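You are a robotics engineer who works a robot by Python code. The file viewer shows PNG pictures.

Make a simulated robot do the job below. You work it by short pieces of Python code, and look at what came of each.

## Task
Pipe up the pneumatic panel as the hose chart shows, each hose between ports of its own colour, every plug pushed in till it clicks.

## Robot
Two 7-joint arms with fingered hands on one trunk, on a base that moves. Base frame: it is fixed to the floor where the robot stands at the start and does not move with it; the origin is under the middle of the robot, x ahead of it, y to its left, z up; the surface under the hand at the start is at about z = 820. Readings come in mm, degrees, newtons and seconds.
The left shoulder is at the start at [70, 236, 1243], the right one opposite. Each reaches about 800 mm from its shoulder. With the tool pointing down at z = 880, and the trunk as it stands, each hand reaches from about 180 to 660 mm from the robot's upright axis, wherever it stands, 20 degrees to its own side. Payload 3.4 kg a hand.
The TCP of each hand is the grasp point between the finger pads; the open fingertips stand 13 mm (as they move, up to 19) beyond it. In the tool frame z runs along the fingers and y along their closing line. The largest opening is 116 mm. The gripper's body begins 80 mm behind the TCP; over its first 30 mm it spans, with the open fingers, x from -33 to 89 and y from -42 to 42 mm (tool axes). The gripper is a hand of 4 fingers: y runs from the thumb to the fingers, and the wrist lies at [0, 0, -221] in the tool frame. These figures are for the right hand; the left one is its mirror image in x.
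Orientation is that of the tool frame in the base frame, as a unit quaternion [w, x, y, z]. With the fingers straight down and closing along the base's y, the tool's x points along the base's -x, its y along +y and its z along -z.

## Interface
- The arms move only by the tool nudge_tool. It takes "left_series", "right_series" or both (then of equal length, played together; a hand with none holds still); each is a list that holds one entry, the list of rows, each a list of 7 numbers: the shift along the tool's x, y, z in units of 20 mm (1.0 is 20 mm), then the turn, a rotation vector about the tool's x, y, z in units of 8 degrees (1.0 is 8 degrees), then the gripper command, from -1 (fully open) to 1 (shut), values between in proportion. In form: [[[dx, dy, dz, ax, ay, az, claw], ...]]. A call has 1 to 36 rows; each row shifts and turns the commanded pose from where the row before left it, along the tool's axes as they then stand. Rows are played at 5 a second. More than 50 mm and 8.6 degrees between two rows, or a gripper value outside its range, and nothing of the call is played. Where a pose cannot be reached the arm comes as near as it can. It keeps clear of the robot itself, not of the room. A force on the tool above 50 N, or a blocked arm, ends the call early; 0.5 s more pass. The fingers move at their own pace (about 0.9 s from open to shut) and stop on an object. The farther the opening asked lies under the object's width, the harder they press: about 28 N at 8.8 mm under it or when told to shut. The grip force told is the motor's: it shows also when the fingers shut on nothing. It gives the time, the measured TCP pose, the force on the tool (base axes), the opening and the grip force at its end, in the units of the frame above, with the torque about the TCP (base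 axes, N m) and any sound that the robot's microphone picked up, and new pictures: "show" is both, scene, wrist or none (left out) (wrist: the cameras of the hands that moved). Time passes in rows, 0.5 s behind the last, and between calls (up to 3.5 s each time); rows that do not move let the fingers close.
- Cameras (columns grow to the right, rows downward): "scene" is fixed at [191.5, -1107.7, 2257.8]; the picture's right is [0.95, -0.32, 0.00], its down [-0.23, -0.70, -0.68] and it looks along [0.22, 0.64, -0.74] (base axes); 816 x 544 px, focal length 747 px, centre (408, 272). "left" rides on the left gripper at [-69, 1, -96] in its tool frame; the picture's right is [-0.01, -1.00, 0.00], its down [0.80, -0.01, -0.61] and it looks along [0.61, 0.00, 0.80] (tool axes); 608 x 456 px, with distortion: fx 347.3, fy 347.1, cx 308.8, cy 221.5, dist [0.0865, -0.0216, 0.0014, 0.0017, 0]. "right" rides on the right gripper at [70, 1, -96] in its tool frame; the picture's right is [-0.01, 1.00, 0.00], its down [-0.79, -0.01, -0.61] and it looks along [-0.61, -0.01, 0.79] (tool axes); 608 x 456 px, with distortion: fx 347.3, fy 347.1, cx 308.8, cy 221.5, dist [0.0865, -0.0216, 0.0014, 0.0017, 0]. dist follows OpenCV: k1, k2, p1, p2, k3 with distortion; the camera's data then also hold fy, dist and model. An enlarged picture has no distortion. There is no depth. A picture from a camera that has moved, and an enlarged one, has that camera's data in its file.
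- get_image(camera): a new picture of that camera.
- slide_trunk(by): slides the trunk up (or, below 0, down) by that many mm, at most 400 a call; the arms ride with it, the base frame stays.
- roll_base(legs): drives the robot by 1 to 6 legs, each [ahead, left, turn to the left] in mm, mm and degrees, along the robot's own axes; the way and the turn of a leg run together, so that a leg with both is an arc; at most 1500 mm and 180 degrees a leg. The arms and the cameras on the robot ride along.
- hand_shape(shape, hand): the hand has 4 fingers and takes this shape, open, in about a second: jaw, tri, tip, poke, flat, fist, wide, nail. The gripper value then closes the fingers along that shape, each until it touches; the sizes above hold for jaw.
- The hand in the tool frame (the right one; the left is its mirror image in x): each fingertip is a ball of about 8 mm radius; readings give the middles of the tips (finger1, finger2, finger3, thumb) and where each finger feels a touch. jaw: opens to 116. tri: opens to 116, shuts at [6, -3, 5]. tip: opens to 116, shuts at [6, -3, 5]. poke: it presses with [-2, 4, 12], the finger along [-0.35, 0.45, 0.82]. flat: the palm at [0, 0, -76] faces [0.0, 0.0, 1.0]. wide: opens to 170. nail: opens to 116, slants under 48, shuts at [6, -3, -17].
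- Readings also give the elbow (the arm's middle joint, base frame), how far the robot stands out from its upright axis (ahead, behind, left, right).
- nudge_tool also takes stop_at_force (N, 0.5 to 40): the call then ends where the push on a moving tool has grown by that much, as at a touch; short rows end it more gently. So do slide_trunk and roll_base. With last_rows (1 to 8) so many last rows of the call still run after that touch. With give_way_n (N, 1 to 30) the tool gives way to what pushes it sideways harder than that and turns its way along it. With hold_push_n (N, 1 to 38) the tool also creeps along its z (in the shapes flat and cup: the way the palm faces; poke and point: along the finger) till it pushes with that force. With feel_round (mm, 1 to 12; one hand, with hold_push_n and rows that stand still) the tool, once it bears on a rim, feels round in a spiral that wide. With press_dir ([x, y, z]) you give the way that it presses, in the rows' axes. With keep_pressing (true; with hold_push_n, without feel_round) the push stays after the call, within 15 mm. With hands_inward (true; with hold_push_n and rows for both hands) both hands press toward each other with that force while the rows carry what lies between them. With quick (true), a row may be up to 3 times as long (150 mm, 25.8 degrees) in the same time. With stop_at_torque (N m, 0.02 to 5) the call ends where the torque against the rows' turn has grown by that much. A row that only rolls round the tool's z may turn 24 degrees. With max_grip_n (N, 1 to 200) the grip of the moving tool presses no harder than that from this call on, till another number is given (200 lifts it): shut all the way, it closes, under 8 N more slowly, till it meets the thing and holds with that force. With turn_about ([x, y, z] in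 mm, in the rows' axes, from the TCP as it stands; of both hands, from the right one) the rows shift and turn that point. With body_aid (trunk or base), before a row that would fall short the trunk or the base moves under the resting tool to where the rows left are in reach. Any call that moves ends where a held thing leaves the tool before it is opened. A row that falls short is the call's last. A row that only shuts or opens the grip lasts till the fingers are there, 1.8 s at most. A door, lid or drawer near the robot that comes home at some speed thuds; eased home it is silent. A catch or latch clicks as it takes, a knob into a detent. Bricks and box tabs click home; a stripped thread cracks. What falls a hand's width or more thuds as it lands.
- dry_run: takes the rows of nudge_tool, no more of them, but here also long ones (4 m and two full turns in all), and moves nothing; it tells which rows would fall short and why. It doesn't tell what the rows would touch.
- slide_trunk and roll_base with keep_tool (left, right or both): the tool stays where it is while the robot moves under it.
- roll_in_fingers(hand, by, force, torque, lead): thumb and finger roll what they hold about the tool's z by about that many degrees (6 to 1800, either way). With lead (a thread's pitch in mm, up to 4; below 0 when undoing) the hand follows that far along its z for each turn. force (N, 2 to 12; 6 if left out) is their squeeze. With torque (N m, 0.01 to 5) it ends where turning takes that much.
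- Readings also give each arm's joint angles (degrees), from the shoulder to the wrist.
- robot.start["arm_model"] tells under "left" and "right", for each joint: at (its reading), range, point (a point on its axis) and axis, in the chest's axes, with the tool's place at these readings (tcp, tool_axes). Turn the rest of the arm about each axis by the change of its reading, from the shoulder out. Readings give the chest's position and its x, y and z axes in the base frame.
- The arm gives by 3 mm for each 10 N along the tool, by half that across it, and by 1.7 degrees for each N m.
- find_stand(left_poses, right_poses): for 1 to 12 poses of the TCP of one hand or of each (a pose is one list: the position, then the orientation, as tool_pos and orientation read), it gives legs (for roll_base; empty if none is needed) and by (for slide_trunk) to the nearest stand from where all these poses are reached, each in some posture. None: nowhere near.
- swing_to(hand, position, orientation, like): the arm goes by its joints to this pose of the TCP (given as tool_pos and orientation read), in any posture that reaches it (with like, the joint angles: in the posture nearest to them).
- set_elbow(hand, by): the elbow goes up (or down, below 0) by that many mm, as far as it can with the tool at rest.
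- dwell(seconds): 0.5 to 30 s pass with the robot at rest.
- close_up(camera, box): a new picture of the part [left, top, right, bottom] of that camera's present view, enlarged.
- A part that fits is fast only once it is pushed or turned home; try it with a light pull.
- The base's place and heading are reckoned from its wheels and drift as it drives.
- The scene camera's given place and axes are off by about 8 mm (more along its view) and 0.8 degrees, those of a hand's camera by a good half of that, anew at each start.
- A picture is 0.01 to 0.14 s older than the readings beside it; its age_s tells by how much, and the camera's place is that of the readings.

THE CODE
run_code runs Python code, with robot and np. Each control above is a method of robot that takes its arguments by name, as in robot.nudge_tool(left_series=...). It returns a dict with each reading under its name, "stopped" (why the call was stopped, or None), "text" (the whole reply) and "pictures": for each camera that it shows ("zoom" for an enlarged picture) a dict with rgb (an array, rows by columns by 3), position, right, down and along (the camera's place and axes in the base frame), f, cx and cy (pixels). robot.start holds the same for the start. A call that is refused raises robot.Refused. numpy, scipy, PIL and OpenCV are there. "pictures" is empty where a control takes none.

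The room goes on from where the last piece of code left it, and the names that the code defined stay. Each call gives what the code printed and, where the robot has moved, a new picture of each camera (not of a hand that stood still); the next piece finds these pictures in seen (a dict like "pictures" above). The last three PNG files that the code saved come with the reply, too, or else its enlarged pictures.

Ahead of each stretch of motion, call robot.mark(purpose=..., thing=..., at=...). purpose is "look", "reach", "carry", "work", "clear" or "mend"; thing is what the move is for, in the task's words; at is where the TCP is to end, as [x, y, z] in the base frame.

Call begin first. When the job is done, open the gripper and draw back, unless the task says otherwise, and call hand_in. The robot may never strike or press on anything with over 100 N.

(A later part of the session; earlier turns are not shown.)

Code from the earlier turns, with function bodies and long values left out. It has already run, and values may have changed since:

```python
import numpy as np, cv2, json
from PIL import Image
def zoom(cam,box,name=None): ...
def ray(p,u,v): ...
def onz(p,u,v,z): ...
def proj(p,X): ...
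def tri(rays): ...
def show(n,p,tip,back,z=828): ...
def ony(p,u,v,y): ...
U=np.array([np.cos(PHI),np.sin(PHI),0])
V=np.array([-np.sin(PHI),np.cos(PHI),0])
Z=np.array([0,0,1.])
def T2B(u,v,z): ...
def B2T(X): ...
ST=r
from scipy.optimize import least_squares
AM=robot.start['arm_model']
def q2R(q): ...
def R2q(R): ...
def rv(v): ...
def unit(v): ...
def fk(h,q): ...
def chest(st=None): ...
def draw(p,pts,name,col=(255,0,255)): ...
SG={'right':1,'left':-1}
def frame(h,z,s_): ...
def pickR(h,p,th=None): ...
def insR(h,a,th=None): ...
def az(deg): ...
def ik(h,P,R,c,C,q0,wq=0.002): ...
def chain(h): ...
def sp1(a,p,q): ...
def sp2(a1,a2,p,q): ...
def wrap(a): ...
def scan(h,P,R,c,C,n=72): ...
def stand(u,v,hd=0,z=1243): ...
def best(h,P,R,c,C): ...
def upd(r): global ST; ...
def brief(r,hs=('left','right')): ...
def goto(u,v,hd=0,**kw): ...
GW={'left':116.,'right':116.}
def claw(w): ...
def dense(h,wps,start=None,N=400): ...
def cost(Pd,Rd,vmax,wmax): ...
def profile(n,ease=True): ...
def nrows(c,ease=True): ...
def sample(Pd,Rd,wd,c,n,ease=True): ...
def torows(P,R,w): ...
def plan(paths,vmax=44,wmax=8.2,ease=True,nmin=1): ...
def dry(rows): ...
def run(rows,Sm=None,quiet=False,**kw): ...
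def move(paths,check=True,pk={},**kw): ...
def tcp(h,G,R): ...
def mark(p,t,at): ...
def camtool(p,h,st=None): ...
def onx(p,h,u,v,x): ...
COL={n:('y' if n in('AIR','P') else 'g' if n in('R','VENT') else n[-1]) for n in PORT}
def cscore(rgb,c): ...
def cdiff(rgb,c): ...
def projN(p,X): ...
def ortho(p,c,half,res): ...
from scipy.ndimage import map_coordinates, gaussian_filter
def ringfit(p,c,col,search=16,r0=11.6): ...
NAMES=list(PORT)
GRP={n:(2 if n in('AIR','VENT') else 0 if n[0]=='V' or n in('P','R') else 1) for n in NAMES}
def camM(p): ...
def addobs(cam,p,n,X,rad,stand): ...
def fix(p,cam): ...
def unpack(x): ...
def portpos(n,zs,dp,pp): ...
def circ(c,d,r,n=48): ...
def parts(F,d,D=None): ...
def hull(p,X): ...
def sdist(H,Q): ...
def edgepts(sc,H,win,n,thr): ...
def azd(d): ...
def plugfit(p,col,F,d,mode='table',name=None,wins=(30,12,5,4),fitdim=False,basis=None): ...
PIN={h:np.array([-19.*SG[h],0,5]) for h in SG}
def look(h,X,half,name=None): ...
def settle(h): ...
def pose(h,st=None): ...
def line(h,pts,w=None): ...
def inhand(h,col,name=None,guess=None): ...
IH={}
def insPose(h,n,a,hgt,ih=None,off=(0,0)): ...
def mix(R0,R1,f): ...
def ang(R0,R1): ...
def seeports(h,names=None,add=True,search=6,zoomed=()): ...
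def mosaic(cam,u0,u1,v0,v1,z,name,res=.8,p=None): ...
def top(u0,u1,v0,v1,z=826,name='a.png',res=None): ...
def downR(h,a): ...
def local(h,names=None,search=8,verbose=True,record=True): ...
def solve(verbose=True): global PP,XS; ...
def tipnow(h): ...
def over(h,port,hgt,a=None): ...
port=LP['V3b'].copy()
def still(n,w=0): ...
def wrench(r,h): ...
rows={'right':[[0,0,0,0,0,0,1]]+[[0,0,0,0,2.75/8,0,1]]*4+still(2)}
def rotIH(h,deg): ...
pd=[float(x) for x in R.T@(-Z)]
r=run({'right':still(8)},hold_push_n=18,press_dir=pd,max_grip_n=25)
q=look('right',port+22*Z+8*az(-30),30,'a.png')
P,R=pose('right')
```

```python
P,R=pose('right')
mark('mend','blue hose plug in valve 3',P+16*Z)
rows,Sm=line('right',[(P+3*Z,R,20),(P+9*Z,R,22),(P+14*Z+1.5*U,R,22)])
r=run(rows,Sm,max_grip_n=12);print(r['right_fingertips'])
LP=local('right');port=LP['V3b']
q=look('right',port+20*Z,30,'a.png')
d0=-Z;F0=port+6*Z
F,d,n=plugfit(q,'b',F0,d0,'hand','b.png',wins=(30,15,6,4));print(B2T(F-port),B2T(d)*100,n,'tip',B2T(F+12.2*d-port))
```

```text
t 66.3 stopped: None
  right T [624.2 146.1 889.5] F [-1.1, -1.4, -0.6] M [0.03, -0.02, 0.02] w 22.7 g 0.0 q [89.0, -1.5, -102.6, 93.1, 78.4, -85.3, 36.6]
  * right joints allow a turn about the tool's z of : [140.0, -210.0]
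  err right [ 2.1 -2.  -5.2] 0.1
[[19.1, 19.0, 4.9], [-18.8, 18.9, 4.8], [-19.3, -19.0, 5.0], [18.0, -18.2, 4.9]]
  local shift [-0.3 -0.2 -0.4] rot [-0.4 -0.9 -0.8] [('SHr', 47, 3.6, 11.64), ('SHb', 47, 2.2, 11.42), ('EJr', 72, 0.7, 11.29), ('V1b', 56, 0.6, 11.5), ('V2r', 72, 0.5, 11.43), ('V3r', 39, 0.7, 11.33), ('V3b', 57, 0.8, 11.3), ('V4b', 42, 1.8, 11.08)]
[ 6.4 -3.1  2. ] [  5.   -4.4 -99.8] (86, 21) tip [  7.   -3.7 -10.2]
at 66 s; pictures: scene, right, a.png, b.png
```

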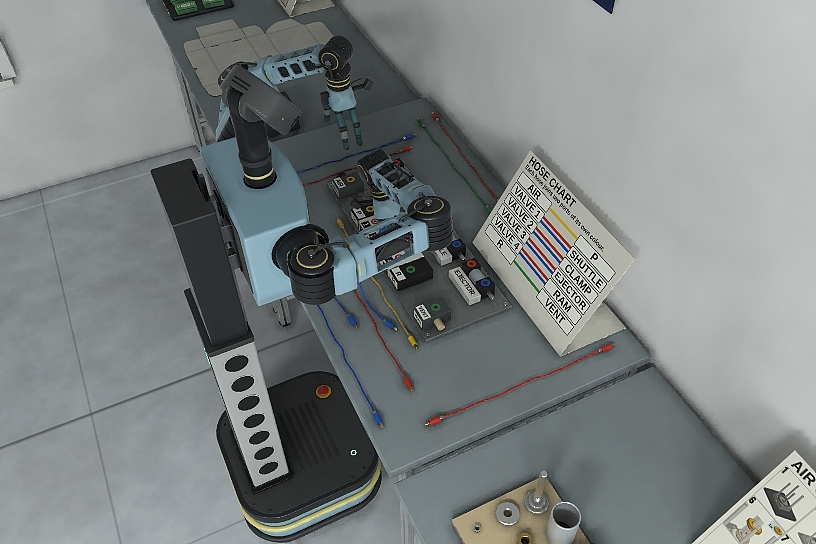

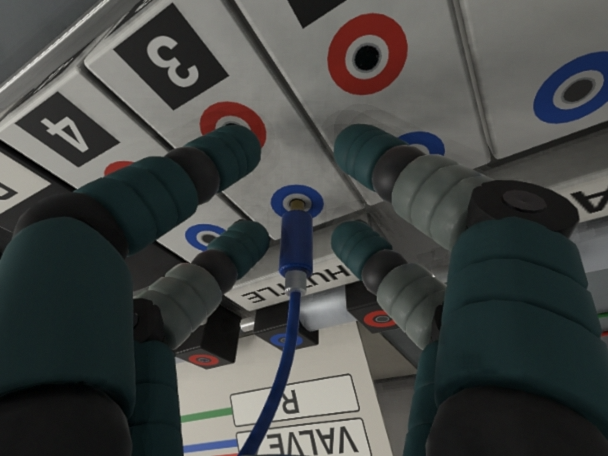

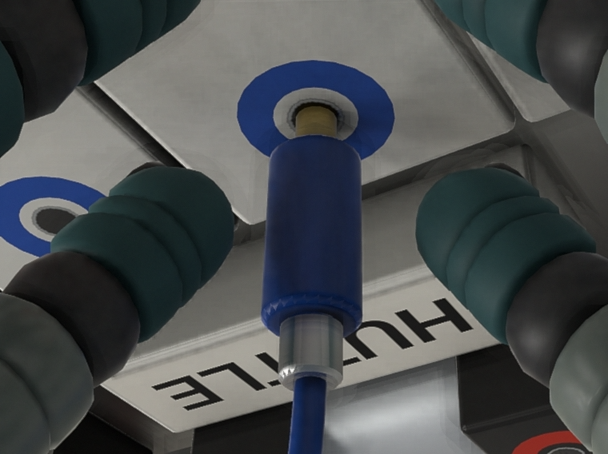

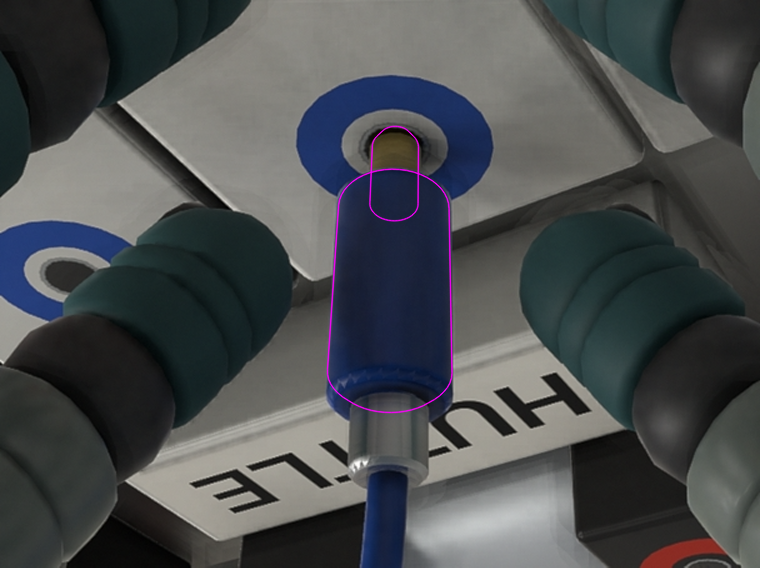

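```python
def local(h,target,search=8,verbose=True,rad=125,skip=()):
    raw=robot.get_image(camera=h)['pictures'][h];p=fix(raw,h);ob=[]
    for n in NAMES:
        if n in skip or (GRP[n]==1)!=(GRP[target]==1) or np.linalg.norm(PP[n]-PP[target])>(rad if GRP[n]!=1 else 160):continue
        c=PP[n]+LOFF[h];u,v=proj(p,c);dist=np.linalg.norm(c-p['position'])
        if not(15<u<593 and 15<v<441) or (c-p['position'])@p['along']<40 or dist>330:continue
        q=look(h,c,26);f=ringfit(q,c,COL[n],search,r0=11.4)
        if f and f[2]>=(30 if n==target else 40) and abs(f[1]-11.4)<.8:
            ob.append((n,f[0],f[1],f[2],q))
    if not ob:print('  no ring seen');return None
    o=p['position'];cen=PP[target]
    def tf(x,X): return cen+x[:3]+rv(np.radians(x[3:]))@(X-cen)
    def f(x):
        r=[x[:3]/6,x[3:]/[.4,.4,.5]]
        for n,X,rad,inl,q in ob:
            Y=tf(x,PP[n])-o;w=unit(X-o);D=np.linalg.norm(X-o);sg=(.12+.0012*D)*(1 if inl>50 else 2.5)*(1 if n==target else 1.5)
            r.append((Y-w*(Y@w))/sg);r.append([(Y@w-D*(11.4 if n[0]=='V' and n!='VENT' else 11.5)/rad)/(.008*D*(1 if inl>50 else 3))])
        return np.concatenate(r)
    r=least_squares(f,np.zeros(6),loss='soft_l1',f_scale=2)
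    if verbose:
        print('  local shift',B2T(r.x[:3]),'rot',r.x[3:],[(n,inl,round(float(np.linalg.norm(np.cross(tf(r.x,PP[n])-o,unit(X-o)))),1),round(float(rad*np.linalg.norm(tf(r.x,PP[n])-o)/np.linalg.norm(X-o)),2)) for n,X,rad,inl,q in ob])
    LOFF[h]=r.x[:3].copy()
    return tf(r.x,PP[target])
LOFF={'left':np.zeros(3),'right':T2B(0,1,-3)}
def standfit(p,col,port,name=None,gap0=5,wins=(22,12,6,4),tilt0=(0,0)):
    """plug standing in port: gap under the body, lean in u and v"""
    sb=gaussian_filter(np.clip(cscore(p['rgb'],col),0,.3),1);sp=gaussian_filter(np.clip(cscore(p['rgb'],'y'),0,.15),1)
    def get(x):
        d=unit(-Z-U*x[1]/30-V*x[2]/30);return port-2*Z+U*x[3]+V*x[4]-(x[0]+2)*d,d
    x=np.array([gap0,tilt0[0],tilt0[1],0,0.]);scale=p['f']/((port+15*Z-p['position'])@p['along'])
    for win in wins:
        F,d=get(x);B,Pn=parts(F,d);Hb,Hp=hull(p,B),hull(p,Pn);Hr=hull(p,circ(port,Z,11.9));Hi=hull(p,circ(port,Z,5.9))
        Hf=hull(p,np.vstack([circ(F-26*d,d,5.3),circ(F-36*d,d,5.3)]))
        Qb=edgepts(sb,Hb,win,160,.05);Qb=Qb[sdist(Hf,Qb)>2];Qb=Qb[(sdist(Hr,Qb)>2)|(sdist(Hi,Qb)<0)]
        def f(x): return np.r_[sdist(hull(p,parts(*get(x))[0]),Qb)/scale/.1,x[3:]/.15,x[:3]/20]
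        def jac(x): return np.array([(f(x+.02*e)-f(x-.02*e))/.04 for e in np.eye(len(x))]).T
        x=least_squares(f,x,jac,loss='soft_l1',f_scale=max(1.5,win/scale/.1/4),max_nfev=25).x
    F,d=get(x);B,Pn=parts(F,d);nb=int((np.abs(sdist(hull(p,B),Qb))/scale<.25).sum())
    if name:
        im=cv2.resize(p['rgb'],None,fx=1.25,fy=1.25,interpolation=cv2.INTER_CUBIC)
        for H in(hull(p,B),hull(p,np.vstack([circ(F-26*d,d,4.5),circ(F-34*d,d,4.5)]))):cv2.polylines(im,[np.round((H+.5)*1.25*16-8).astype(np.int32)],True,(255,0,255),1,cv2.LINE_AA,4)
        Image.fromarray(im).save(name)
    print('  stands: gap %.1f lean u %.1f v %.1f deg'%(x[0],np.degrees(np.arctan(x[1]/30)),np.degrees(np.arctan(x[2]/30))),x[3:],nb)
    return F,d
port=local('right','V3b');print(B2T(port))
q=look('right',port+20*Z,28)
F,d=standfit(q,'b',port,'a.png',6,tilt0=(2,-1))
P,R=pose('right');print('pinch',B2T(P+R@PIN['right']-port),'shoulder',B2T(F-26*d-port))
```

```text
local shift [ 0.8  0.5 -1.9] rot [0.2 0.  0.2] [('V1b', 56, 0.1, 11.46), ('V2r', 72, 0.1, 11.42), ('V3b', 57, 0.1, 11.37), ('V4b', 42, 0.2, 11.19)]
[641.4 131.7 868.3]
  stands: gap 5.2 lean u 12.0 v -7.3 deg [ 0.5 -0.2] 113
pinch [-0.5  2.7 21.6] shoulder [ 7.4 -4.3 30.2]
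at 66 s; pictures: a.png
```

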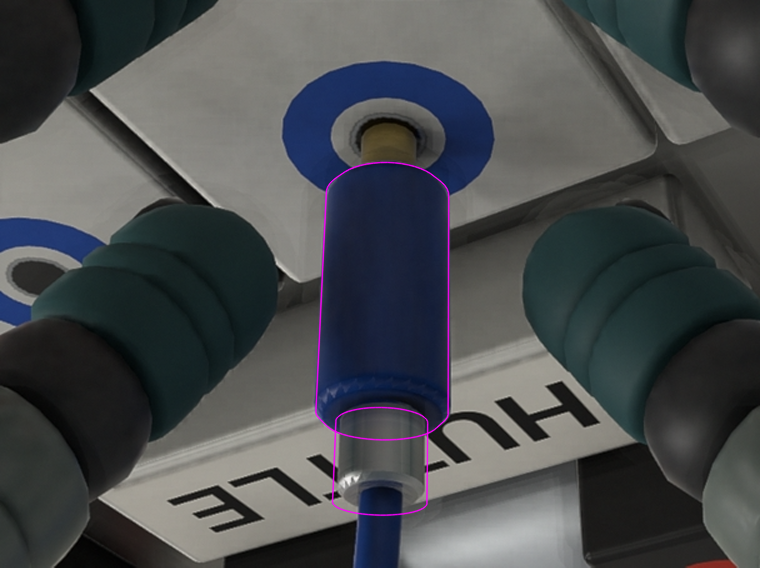

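```python
P,R=pose('right');G=F-21*d-0.3*az(-30)
T0=tcp('right',G,R)
rows,Sm=line('right',[((P+T0)/2,R,22),(T0,R,21),(T0,R,20),(T0,R,0)])
r=run(rows,Sm,max_grip_n=12);print(r['right_fingertips'])
port=local('right','V3b');print(B2T(port))
q=look('right',port+20*Z,28)
F,d=standfit(q,'b',port,'a.png',5,tilt0=(5,-3))
P,R=pose('right');off=P+R@PIN['right']-F;print('pinch behind',-off@d,'off',R.T@(off-(off@d)*d))
```

```text
t 68.8 stopped: None
  right T [628.4 139.2 892.7] F [-0.5, 0.5, -0.6] M [0.0, 0.02, 0.01] w 0.0 g 12.4 q [89.4, -0.2, -102.2, 93.6, 78.6, -85.5, 35.6]
  * left_mean force : [-0.16, 0.04, 0.04]
  * right_mean force : [0.1, 0.08, -0.07]
  * right_touch : [None, [-18.1, 6.6, 4.8], [-17.9, -6.8, 3.9], None]
  * right joints allow a turn about the tool's z of : [140.0, -200.0]
  err right [-1.4  0.7 -0.8] 0.1
[[18.3, 7.3, 5.8], [-18.9, 12.1, 4.4], [-20.0, -13.4, 4.9], [18.1, -4.0, 5.7]]
  local shift [ 0.6  0.7 -3.3] rot [ 0.2 -0.   0.1] [('R', 44, 0.1, 11.29), ('V2r', 48, 0.1, 11.48), ('V2b', 65, 0.1, 11.44), ('V3r', 72, 0.0, 11.42), ('V4r', 55, 0.0, 11.31)]
[641.2 132.  866.9]
  stands: gap 4.1 lean u 19.1 v -13.4 deg [ 0.1 -0. ] 89
pinch behind 21.838989210649935 off [ 4.5  0.5 -3.2]
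at 69 s; pictures: scene, right, a.png
```

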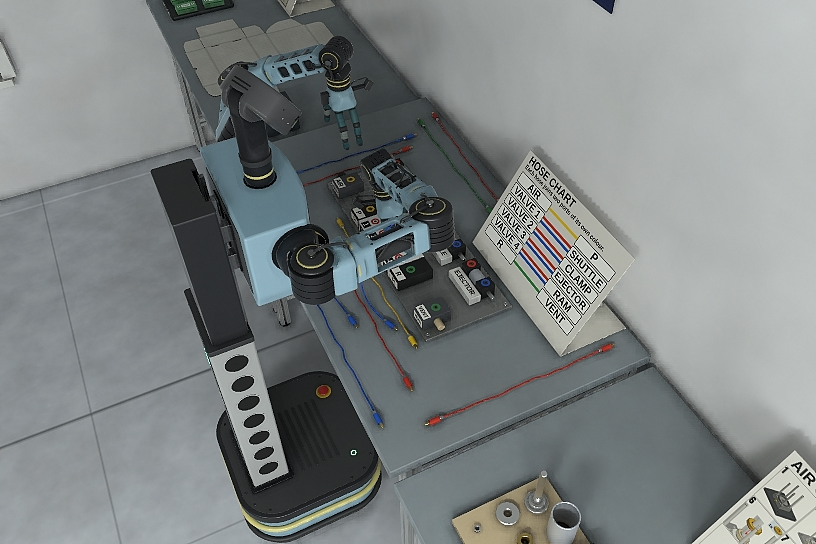

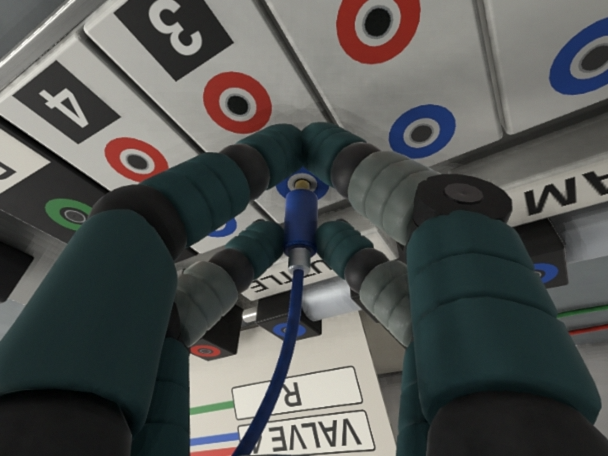

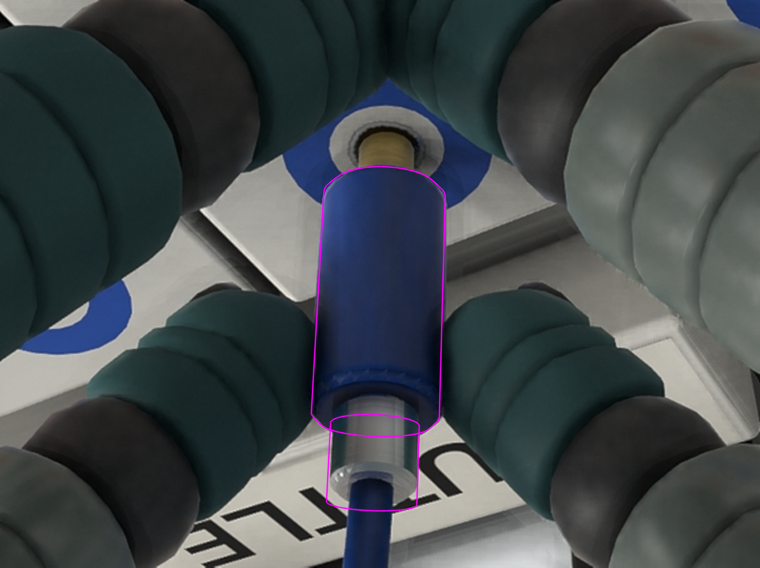

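```python
def offs(r,h):
    t=r.get(h+'_touch');f=r[h+'_fingertips']
    if not t or t[1] is None or t[2] is None: print('  touch',t);return None
    ox=SG[h]*((t[1][0]+t[2][0])/2+19*SG[h]);lev=(abs(f[1][1]-t[1][1])+abs(f[2][1]-t[2][1]))/2;sep=abs(f[1][1]-f[2][1])/2
    print('  touch offset %.1f -> axis offset %.1f (toward camera +), z %.1f, sep %.1f'%(ox,ox*sep/lev,(t[1][2]+t[2][2])/2,sep));return ox*sep/lev
offs(r,'right')
P,R=pose('right');T0=P+2.6*az(150)+0.8*Z
rows,Sm=line('right',[(P,R,17),(T0,R,17),(T0,R,16),(T0,R,0)])
r=run(rows,Sm,max_grip_n=12);print(r['right_fingertips']);offs(r,'right')
q=look('right',port+20*Z,28,'a.png')
P,R=pose('right');print('pinch',B2T(P+R@PIN['right']-port))
```

```text
touch offset 1.0 -> axis offset 2.1 (toward camera +), z 4.3, sep 12.8
t 71.3 stopped: None
  right T [627.6 141.2 893.7] F [-0.5, -0.1, -0.4] M [-0.01, 0.0, -0.03] w 0.0 g 10.9 q [89.4, -0.5, -102.2, 93.6, 78.6, -85.6, 36.0]
  * left_mean force : [-0.15, 0.04, -0.02]
  * right_mean force : [0.14, -0.04, 0.12]
  * right_touch : [None, [-19.9, 5.7, 4.8], [-19.2, -7.0, 5.8], None]
  * right joints allow a turn about the tool's z of : [140.0, -200.0]
  err right [ 0.  -0.1 -0.2] 0.1
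[[18.9, 8.5, 6.8], [-19.2, 13.1, 5.5], [-20.0, -13.4, 4.9], [18.1, -4.0, 5.7]]
  touch offset -0.5 -> axis offset -1.1 (toward camera +), z 5.3, sep 13.2
pinch [ 2.6 -1.8 26.4]
at 71 s; pictures: scene, a.png
```

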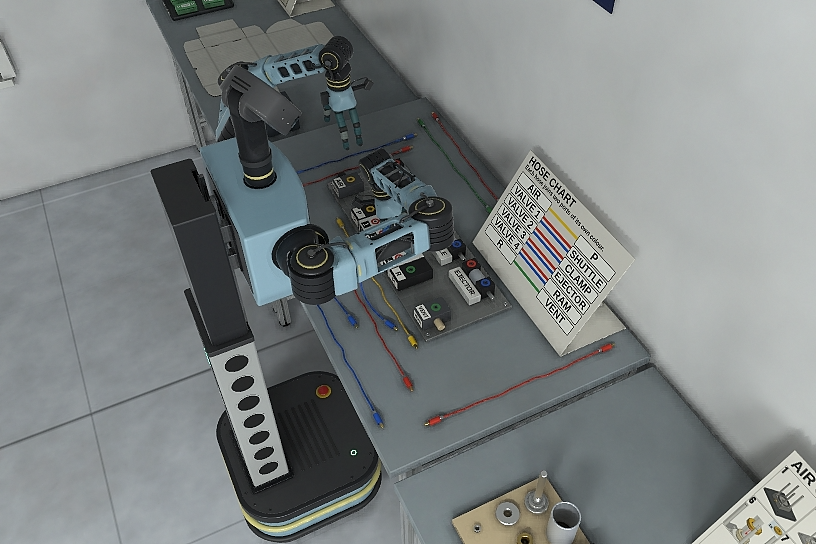

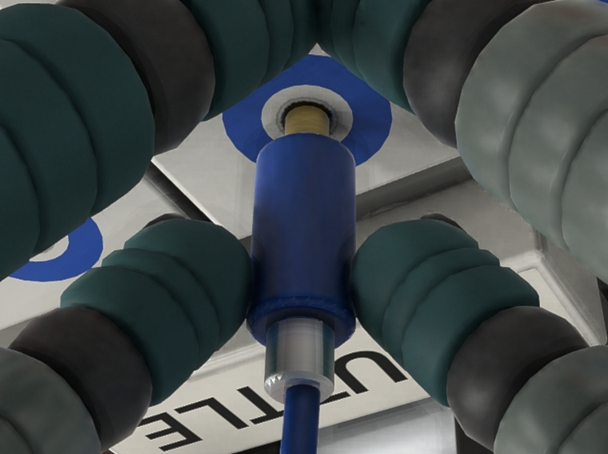

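```python
P,R=pose('right');T0=P+T2B(-2.8,1.9,0)
mark('work','blue hose plug into valve 3',T0-6*Z)
rows,Sm=line('right',[((P+T0)/2,R,0),(T0,R,0)])
r=run(rows,Sm,quiet=True);offs(r,'right')
r=run({'right':still(3)},max_grip_n=20);offs(r,'right');print(r['right_fingertips'])
P,R=pose('right');pd=[float(x) for x in R.T@(-Z)];print('pinch',B2T(P+R@PIN['right']-port))
r=run({'right':still(6)},hold_push_n=10,press_dir=pd,keep_pressing=True);offs(r,'right')
P,R=pose('right');print('pinch',B2T(P+R@PIN['right']-port))
q=look('right',port+15*Z,26,'a.png')
```

```text
err right [ 1.8 -0.1 -0.7] 0.0
  touch offset -0.2 -> axis offset -0.5 (toward camera +), z 4.1, sep 11.7
t 72.9 stopped: None
  right T [626.3 141.9 893.7] F [0.4, -0.4, -0.9] M [-0.03, 0.02, 0.01] w 0.0 g 19.8 q [89.3, -0.8, -102.2, 93.7, 78.6, -85.7, 36.4]
  * left_mean force : [-0.1, -0.08, 0.05]
  * right_mean force : [0.23, -0.77, -0.86]
  * right_touch : [None, [-18.5, 6.9, 3.5], [-20.0, -6.3, 4.6], None]
  * right joints allow a turn about the tool's z of : [140.0, -200.0]
  touch offset -0.2 -> axis offset -0.6 (toward camera +), z 4.0, sep 10.8
[[19.1, 7.4, 5.5], [-18.7, 11.1, 4.2], [-19.0, -10.4, 4.4], [18.2, -1.2, 5.4]]
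pinch [ 1.5  0.1 25.5]
t 74.3 stopped: None
  right T [625.6 143.2 890. ] F [-0.7, -1.0, 8.3] M [-0.09, -0.18, -0.02] w 0.0 g 19.8 q [88.9, -1.2, -102.6, 93.2, 78.0, -85.5, 36.5]
  * left_mean force : [-0.03, 0.13, -0.12]
  * right_mean force : [0.03, -0.91, 5.8]
  * right_still pressing with : 10
  * right_touch : [None, [-19.1, 7.2, 3.9], [-19.6, -5.9, 3.6], None]
  * right joints allow a turn about the tool's z of : [140.0, -210.0]
  touch offset -0.4 -> axis offset -0.9 (toward camera +), z 3.8, sep 10.8
pinch [-0.1  0.9 22.6]
at 74 s; pictures: scene, right, a.png
```

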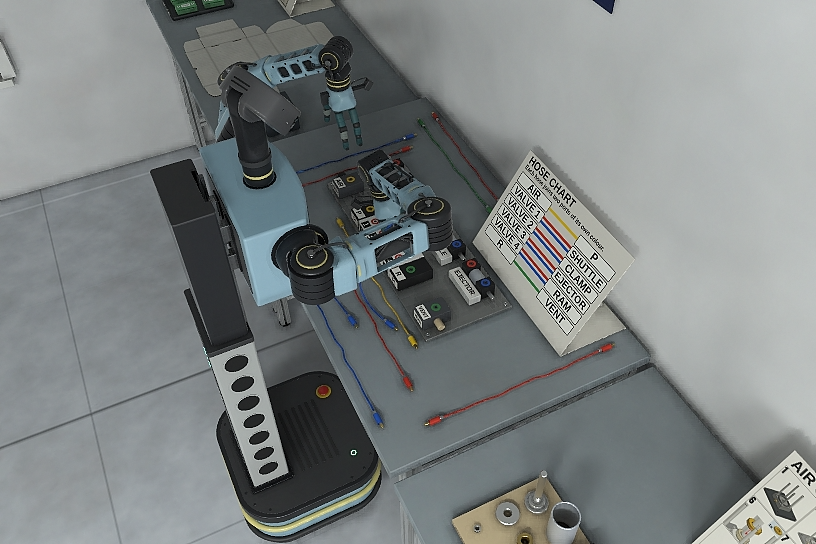

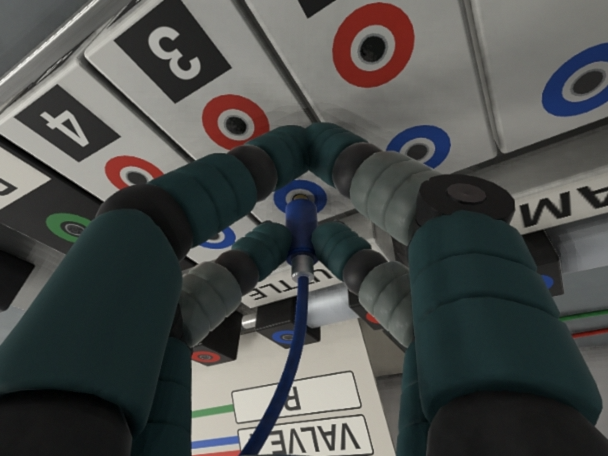

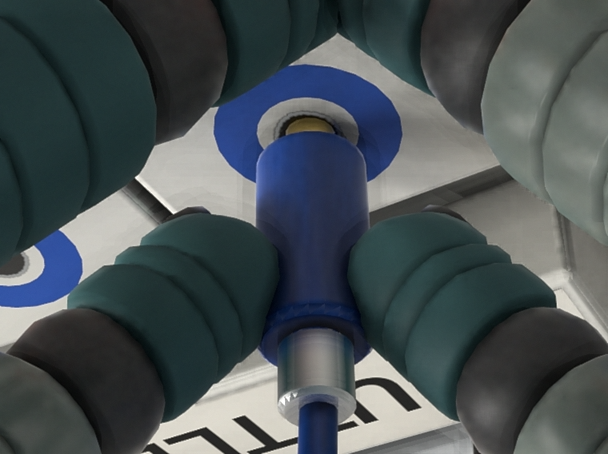

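```python
r=run({'right':still(7)},hold_push_n=15,press_dir=pd,keep_pressing=True,max_grip_n=23);offs(r,'right');print(r['right_fingertips'])
P,R=pose('right');print('pinch',B2T(P+R@PIN['right']-port))
q=look('right',port+15*Z,26,'a.png')
```

```text
t 75.9 stopped: None
  right T [625.1 142.2 886.4] F [-0.2, -1.5, 9.2] M [-0.16, -0.16, -0.08] w 0.0 g 23.2 q [88.5, -1.4, -103.0, 92.8, 77.5, -85.2, 36.6]
  * left_mean force : [0.16, -0.13, 0.09]
  * right_mean force : [-0.79, -1.36, 10.76]
  * right_still pressing with : 15
  * right_touch : [None, [-19.1, 6.4, 4.0], [-20.5, -6.4, 4.4], None]
  * right joints allow a turn about the tool's z of : [140.0, -210.0]
  * heard : snap
  touch offset -0.8 -> axis offset -2.0 (toward camera +), z 4.2, sep 10.8
[[19.1, 7.4, 5.5], [-18.7, 11.1, 4.2], [-19.3, -10.4, 4.5], [18.2, -1.2, 5.4]]
pinch [ 0.6  0.7 17.7]
at 76 s; pictures: scene, right, a.png
```

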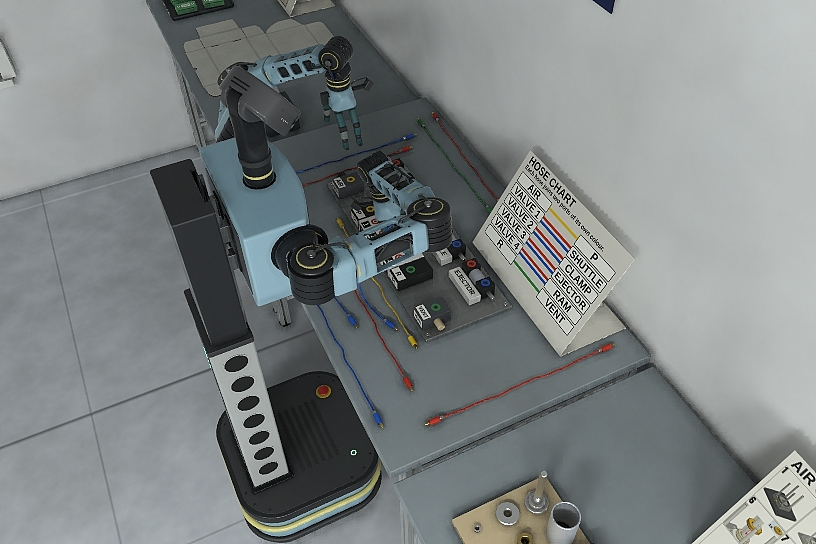

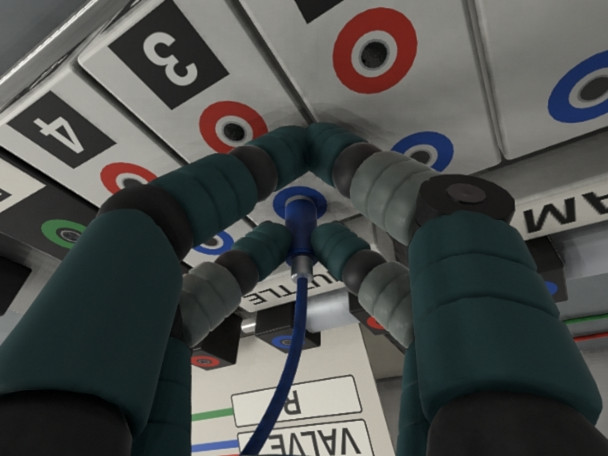

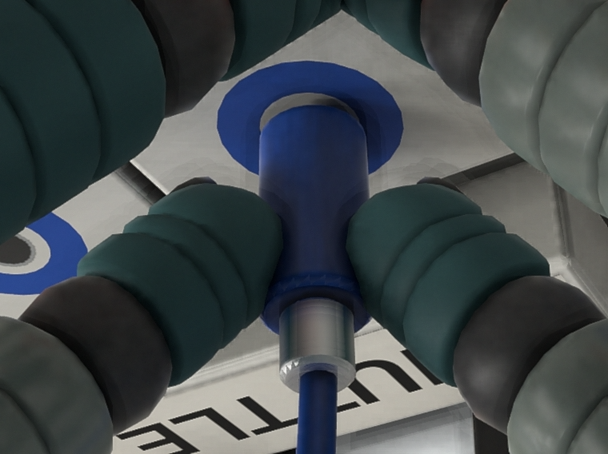

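```python
P1_,R=pose('right')
r=run({'right':still(7)},hold_push_n=4,press_dir=[-x for x in pd],max_grip_n=18);offs(r,'right')
P,R=pose('right');print('pinch',B2T(P+R@PIN['right']-port))
q=look('right',port+15*Z,26,'a.png')
```

```text
t 77.5 stopped: None
  right T [625.1 142.  888.3] F [0.4, -2.1, -3.8] M [0.06, 0.09, -0.02] w 0.0 g 17.7 q [88.5, -1.0, -102.4, 93.2, 78.0, -85.4, 36.3]
  * left_mean force : [-0.11, 0.08, -0.23]
  * right_mean force : [-0.65, -1.48, -3.53]
  * right_touch : [None, [-19.8, 6.0, 3.5], [-20.0, -6.7, 4.8], None]
  * right joints allow a turn about the tool's z of : [140.0, -200.0]
  touch offset -0.9 -> axis offset -2.1 (toward camera +), z 4.2, sep 11.3
pinch [-0.4  1.1 20.6]
at 78 s; pictures: scene, a.png
```

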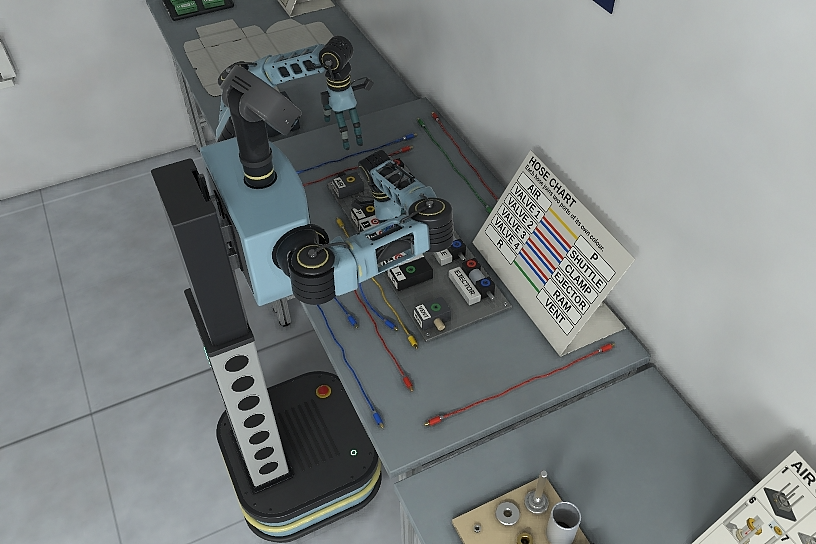

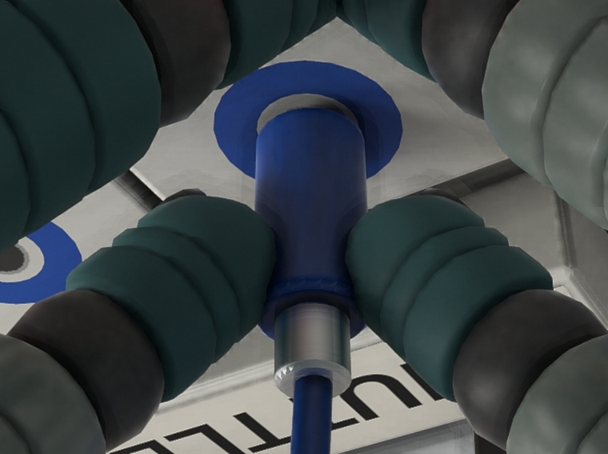

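```python
DONE=['V3b']
P,R=pose('right')
mark('clear','blue hose',P+60*az(160)+110*Z)
rows,Sm=line('right',[(P,R,26),(P+8*az(150)+8*Z,R,34),(P+25*az(150)+28*Z,R,40),(P+45*az(160)+60*Z,R,40),(P+62*az(170)+90*Z,R,40),(P+70*az(180)+105*Z,R,40)])
r=run(rows,Sm)
sz=zoom('scene',[300,170,480,350],'a.png')
```

```text
t 80.0 stopped: None
  right T [553.1 144.3 993.3] F [-0.4, -0.4, 0.5] M [0.03, -0.01, 0.02] w 39.3 g 0.1 q [97.8, -1.0, -90.0, 107.0, 89.4, -97.4, 47.6]
  * right joints allow a turn about the tool's z of : [120.0, -220.0]
  err right [-0.7  0.1 -0. ] 0.5
at 80 s; pictures: scene, right, a.png
```

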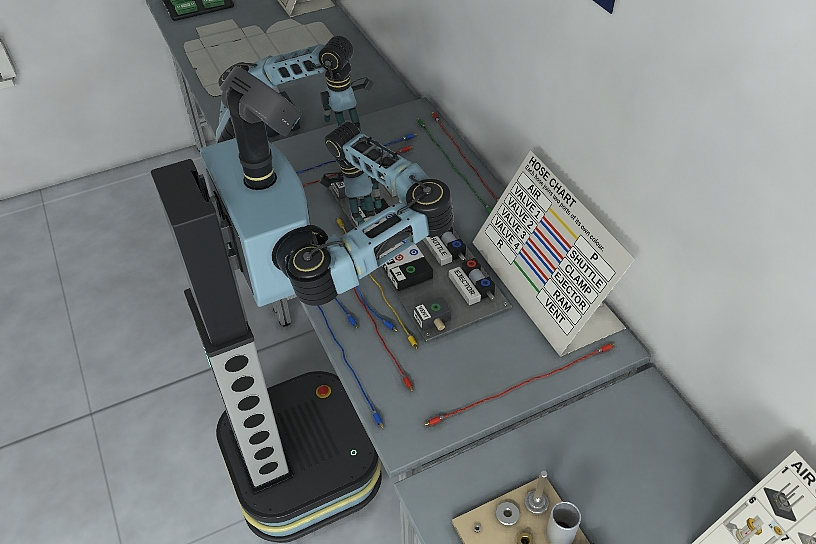

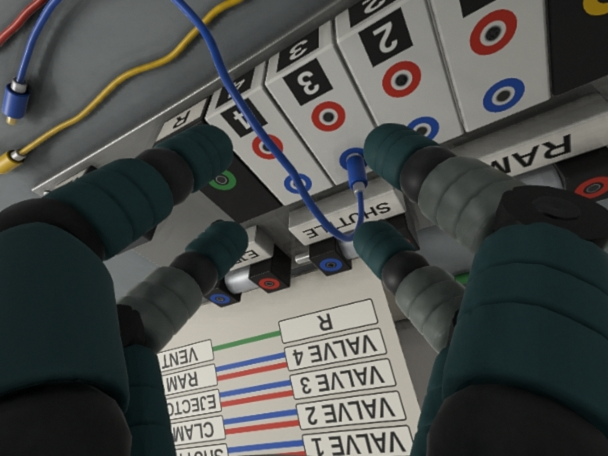

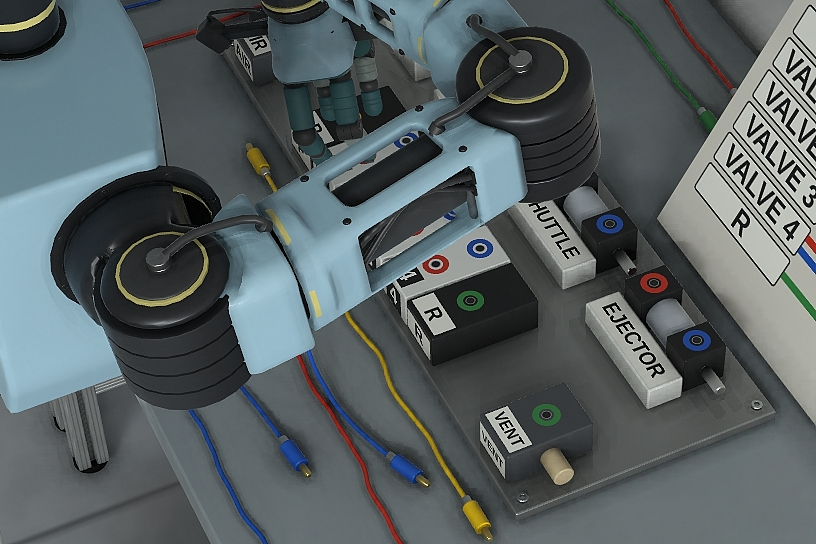

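```python
def scene_plug(col,uv,a,name=None,mode='table',half=35):
    q=look('scene',T2B(*uv,826.5),half)
    sc=gaussian_filter(np.clip(cscore(q['rgb'],col),0,.3),2)
    # seed: thickest blob of the colour
    dt_=cv2.distanceTransform((sc>.12).astype(np.uint8),cv2.DIST_L2,5);dt_=gaussian_filter(dt_,6);iy,ix=np.unravel_index(dt_.argmax(),dt_.shape)
    c=onz(q,ix,iy,826.5);d=az(a)
    F,d,n=plugfit(q,col,c+13*d,d,mode,name,wins=(25,12,6,4));print('  scene plug',B2T(F),'az %.1f'%azd(d),'dz %.2f'%d[2],n);return F,d
F,d=scene_plug('b',(500,-100),-65,'a.png')
rq=fix(zoom('right',[0,60,80,130]),'right')
F2,d2,n=plugfit(rq,'b',F,d,'free5','b.png',wins=(40,15,6,4));print(B2T(F2),azd(d2),d2[2],n)
c,C=chest();TH=np.radians(74)
for h in SG: print(h,best(h,tcp(h,F-19*d,pickR(h,d)),pickR(h,d),c,C))
IHN={h:(PIN[h]+20*np.array([np.cos(TH)*SG[h],0,np.sin(TH)]),np.array([np.cos(TH)*SG[h],0,np.sin(TH)])) for h in SG}
for h,a in(('right',-65),('right',-90),('right',-130),('left',150),('left',120)):
    print(h,a,best(h,*insPose(h,'EJb',a,0,IHN[h]),c,C))
```

```text
scene plug [498.2 -89.2 826.5] az -69.7 dz 0.00 (88, 38)
[500.5 -93.9 824.2] -69.38804358848502 0.010208632489322288 (95, 27)
right m3 n1 D=414 q=[-26. -11. -48. 100.  82. 112.   7.] el=[206. -89. 936.]
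left m26 n31 D=349 q=[  38.   30. -105.  118.  136.   30.  -10.] el=[454. 422. 979.]
right -65 m39 n21 D=486 q=[  93.   40. -108.   77.  -67.   73.    7.] el=[ 531. -316. 1188.]
right -90 m45 n34 D=453 q=[  89.   48. -100.   89.  -78.   69.   37.] el=[ 507. -346. 1173.]
right -130 m40 n38 D=401 q=[  92.   53. -104.  104.   88.  -61.  -90.] el=[ 489. -364. 1182.]
left 150 m11 n6 D=528 q=[ 81. -12. -92.  60.  71. -74. -46.] el=[ 564.  227. 1141.]
left 120 m15 n20 D=530 q=[ 81.  -8. -91.  59.  80. -70. -82.] el=[ 569.  245. 1141.]
at 80 s; pictures: a.png, b.png
```

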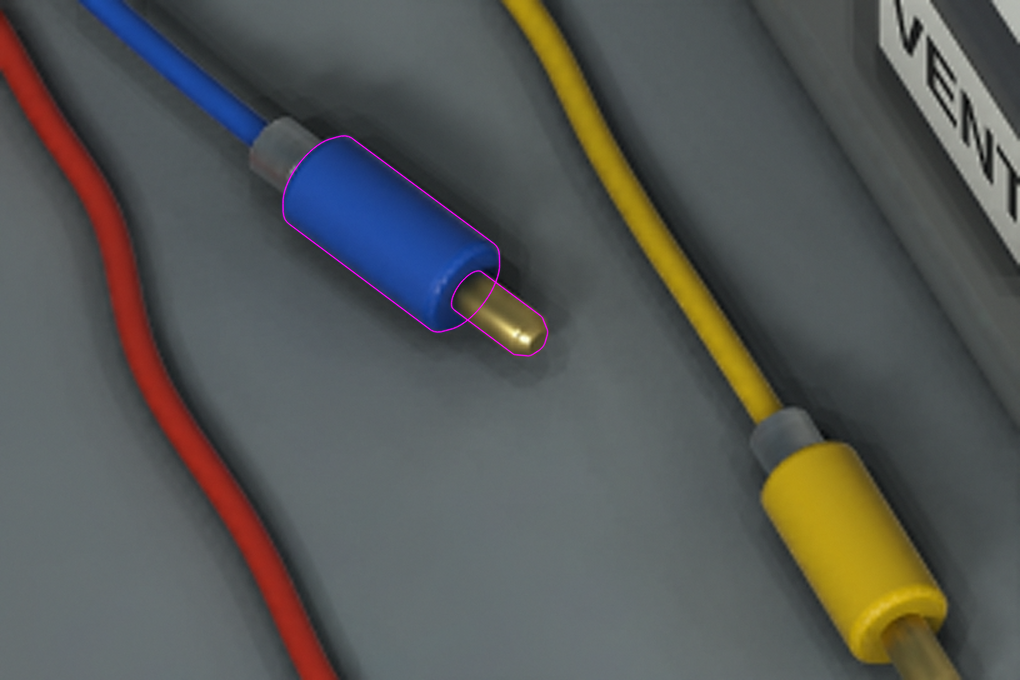

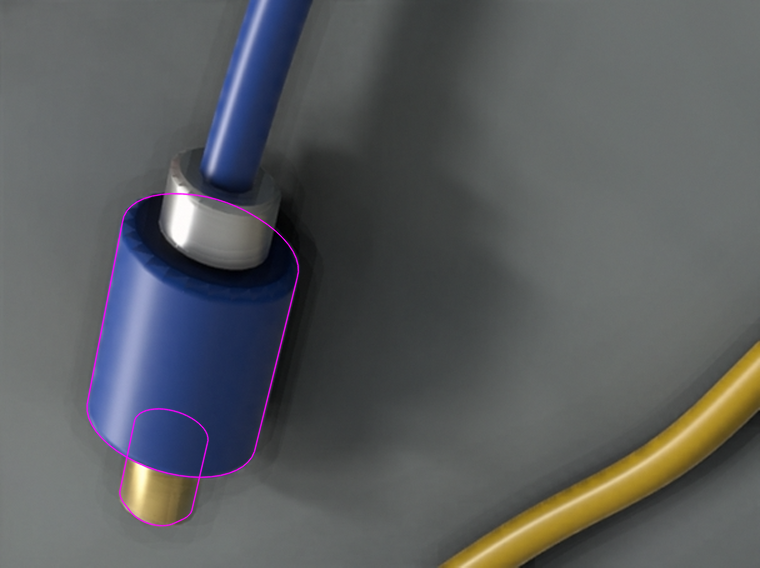

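```python
def sh(h,P,R,c,C):
    o,D=scan(h,P,R,c,C,36);sg=-SG[h]
    o=[x for x in o if (C.T@(x[2]-c))[1]*sg>140 and x[2][2]>935]
    return 'x(%d)'%D if not o else 'm%d'%max(x[0] for x in o)
def pk(h,uv,a): R=pickR(h,az(a));return h,tcp(h,T2B(*uv,827),R),R
def ins(h,n,a,hg=0): return (h,*insPose(h,n,a,hg,IHN[h]))
def table(stands,jobs):
    print(' '*22,' '.join('%9s'%k for k in jobs))
    for s_ in stands:
        c,C=stand(*s_);print('%-22s'%(s_,),' '.join('%9s'%sh(*j,c,C) for j in jobs.values()))
jobs={'B3b':pk('left',(492,-72),-70),'EJb150':ins('left','EJb',150),'EJb180':ins('left','EJb',180),'EJb-140':ins('left','EJb',-140),'R3a':pk('right',(465,195),90),'V3r150':ins('right','V3r',150),'V3r180':ins('right','V3r',180),'R3b':pk('left',(458,-240),-90),'EJr180':ins('left','EJr',180)}
table([(su,sv,hd,1183) for su in(200,240) for sv in(0,-50) for hd in(0,-12)],jobs)
```

```text
B3b    EJb150    EJb180   EJb-140       R3a    V3r150    V3r180       R3b    EJr180
(200, 0, 0, 1183)            m21       m25       m17    x(569)       m39    x(485)       m15       m36       m32
(200, 0, -12, 1183)          m16       m44       m36       m24       m34    x(522)    x(483)       m37       m40
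(200, -50, 0, 1183)          m18       m35       m28       m14       m35    x(528)    x(488)       m38       m41
(200, -50, -12, 1183)        m13       m42       m40       m33       m24    x(562)    x(523)       m30       m40
(240, 0, 0, 1183)            m18       m28       m20    x(541)       m35    x(465)       m15       m36       m34
(240, 0, -12, 1183)          m13       m42       m37       m26       m36    x(499)    x(460)       m34       m39
(240, -50, 0, 1183)          m15       m38       m31       m18       m36    x(510)    x(469)       m33       m41
(240, -50, -12, 1183)        m11       m38       m39       m34       m26    x(542)    x(502)       m26       m31
at 80 s; pictures: none, as the robot has not moved
```

```python
TH=np.radians(74);BACK=20.
def prepick(h,F,d,up=20,back=6):
    R=pickR(h,d);G=F-BACK*unit([d[0],d[1],0]);G[2]=827.5
    return tcp(h,G-back*unit([d[0],d[1],0])+up*Z,R),R
F=T2B(499,-91,826.5);d=az(-69.5)
pre,Rp=prepick('left',F,d,22)
PL,RL=pose('left');PR,RRt=pose('right')
Rpark=frame('right',-Z+.25*U+.1*V,az(-170))
WL=[(T2B(490,150,1040),mix(RL,Rp,.5),50),(T2B(480,-45,945),mix(RL,Rp,.92),28),(pre,Rp,26)]
WR=[(T2B(530,60,1040),mix(RRt,Rpark,.25),36),(T2B(490,-270,1040),Rpark,30)]
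rows,Sm=plan({'left':WL,'right':WR})
print([int(np.linalg.norm(a-b)) for a,b in zip(Sm['left'][0],Sm['right'][0])]);dry(rows)
```

```text
[261, 251, 234, 220, 212, 204, 197, 190, 181, 173, 169, 170, 185, 215, 247, 265]
15 rows; left hand would fall short: row 3, 4, 5, 6, 7, 8, 9, 10, 11, 12, 13, 14, 15 (row 3: joint 4 at its end (1 is at the shoulder); short by 26.0 mm and 5.0 degrees; another posture of the arm reaches the last pose; with body_aid the robot looks for a place from which the rows are in reach) | right hand would fall short: row 7, 8, 9, 10, 11, 12, 13, 14, 15 (row 7: joint 4 at its end (1 is at the shoulder); short by 31.0 mm and 3.0 degrees; the last pose is in reach with the trunk moved by -100.0 mm; with body_aid the robot looks for a place from which the rows are in reach)
at 80 s; pictures: scene
```

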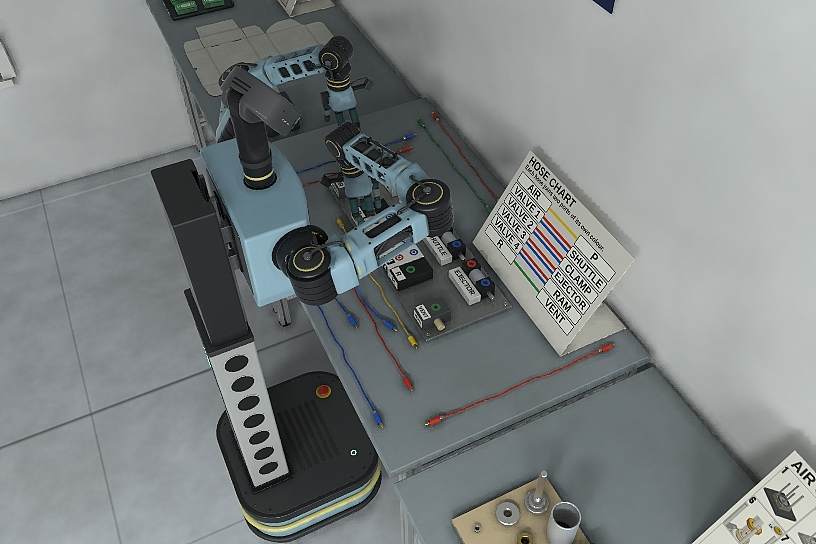

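```python
def fromW(w,R): return T2B(*w)+221*R[:,2]
def handpts(h,P,R,w=30):
    sg=SG[h];yt=w/2+8;L=[]
    for x in(19,-19):
        for s_ in(1,-1):
            ch=[((x,s_*yt,5),7.6),((x,s_*(yt+9),-7),9),((x,s_*(min(yt+28,yt*.45+41)),-33),12.5),((x,s_*28,-78),14)]
            for (a,ra),(b,rb) in zip(ch[:-1],ch[1:]):
                for f in(0,.33,.66): L.append([*(np.array(a)*(1-f)+np.array(b)*f),ra*(1-f)+rb*f])
    for x in(-17,17):
        for y in(-26,0,26):
            for z in(-94,-115):L.append([x,y,z,16])
    for z in(-120,-135):L.append([-40*sg,0,z,11])
    L+=[[0,0,-145,40],[0,0,-180,40],[0,0,-221,50],[78*sg,0,-107,19],[55*sg,0,-118,9]]
    L=np.array(L);return P+L[:,:3]@R.T,L[:,3]
def gap2(Sm):
    out=[]
    for i in range(len(next(iter(Sm.values()))[0])):
        A={h:handpts(h,Sm[h][0][i],Sm[h][1][i],Sm[h][2][i]) if h in Sm else handpts(h,*NOW[h],GW[h]) for h in SG}
        D=np.linalg.norm(A['left'][0][:,None]-A['right'][0][None],axis=2)-A['left'][1][:,None]-A['right'][1][None];out.append(int(D.min()))
    return out
def Dsh(h,Sm):
    c,C=chest();S=c+C@np.array(AM[h]['point'][1]);return [int(np.linalg.norm(P-221*R[:,2]-S)) for P,R in zip(*Sm[h][:2])]
R1_,R2_=mix(RL,Rp,.6),mix(RL,Rp,.95)
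WL=[(fromW((560,330,1200),R1_),R1_,50),(fromW((490,215,1050),R2_),R2_,30),(pre+T2B(-3,8,45),Rp,26),(pre,Rp,26)]
WR=[(T2B(600,-20,1035),mix(RRt,Rpark,.4),36),(T2B(600,-200,1035),mix(RRt,Rpark,.8),30),(T2B(550,-330,1020),Rpark,30)]
print([B2T(w[0]) for w in WL])
rows,Sm=plan({'left':WL,'right':WR})
print(gap2(Sm),Dsh('left',Sm),Dsh('right',Sm));dry(rows)
```

```text
[array([ 654.1,  201.7, 1046.6]), array([570.7,  22.6, 977.1]), array([487. , -59.1, 914.1]), array([490. , -67.1, 869.1])]
[104, 110, 120, 129, 138, 144, 150, 156, 161, 157, 153, 152, 156, 164, 175, 188, 205, 228, 243] [315, 316, 314, 307, 297, 285, 273, 262, 254, 244, 234, 231, 235, 247, 252, 261, 286, 314, 328] [392, 382, 365, 350, 334, 319, 302, 285, 271, 260, 254, 252, 254, 259, 262, 264, 268, 272, 275]
18 rows; left hand would fall short: row 11, 12, 14, 15 (row 11: joint 4 at its end (1 is at the shoulder); short by 43.0 mm and 6.0 degrees; another posture of the arm reaches the last pose; with body_aid the robot looks for a place from which the rows are in reach)
at 80 s; pictures: scene
```

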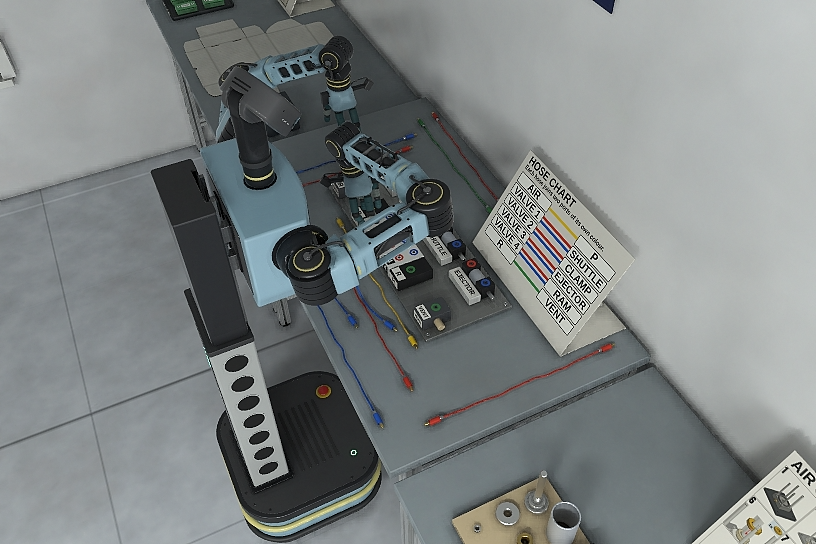

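```python
WL=[(fromW((580,300,1190),R1_),R1_,50),(fromW((510,180,1040),R2_),R2_,30),(pre+T2B(3,0,45),Rp,26),(pre,Rp,26)]
rows,Sm=plan({'left':WL,'right':WR})
print([B2T(w[0]) for w in WL],gap2(Sm),Dsh('left',Sm))
if dry(rows):
    mark('reach','blue hose plug',pre-22*Z)
    r=run(rows,Sm);print(B2T(np.array(r['left_elbow'])),r['left_fingertips'])
    q=look('left',F-13*d,30,'a.png')
    sz=zoom('scene',[300,170,480,350],'b.png')
```

```text
[array([ 674.1,  171.7, 1036.6]), array([590.7, -12.4, 967.1]), array([493. , -67.1, 914.1]), array([490. , -67.1, 869.1])] [104, 108, 113, 118, 123, 128, 131, 134, 135, 130, 127, 127, 131, 140, 153, 170, 196, 226, 243] [315, 317, 317, 313, 306, 297, 287, 279, 274, 269, 265, 265, 270, 280, 281, 282, 294, 315, 328]
18 rows; every row is in reach
t 84.9 stopped: None
  left T [490.2 -70.5 870.7] F [0.3, 0.3, 0.5] M [-0.01, 0.01, 0.01] w 25.5 g 0.0 q [-14.2, 21.8, -55.9, 122.5, -155.7, 25.0, -115.6]
  right T [ 549.9 -331.4 1021.6] F [-0.2, -0.1, -0.4] M [0.01, -0.02, 0.01] w 30.3 g 0.0 q [95.9, 117.4, -83.2, 135.3, 97.6, -85.2, -81.3]
  * left joints allow a turn about the tool's z of : [70.0, -110.0]
  * right joints allow a turn about the tool's z of : [250.0, -90.0]
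  err left [ 2.4 -4.4  0.2] 0.7
  err right [ 0.7 -2.   1.4] 0.1
[258.3 389.3 924.6] [[-19.1, 21.0, 6.0], [18.9, 20.5, 5.2], [18.8, -21.4, 5.3], [-19.1, -21.0, 5.2]]
at 85 s; pictures: scene, right, left, a.png, b.png
```

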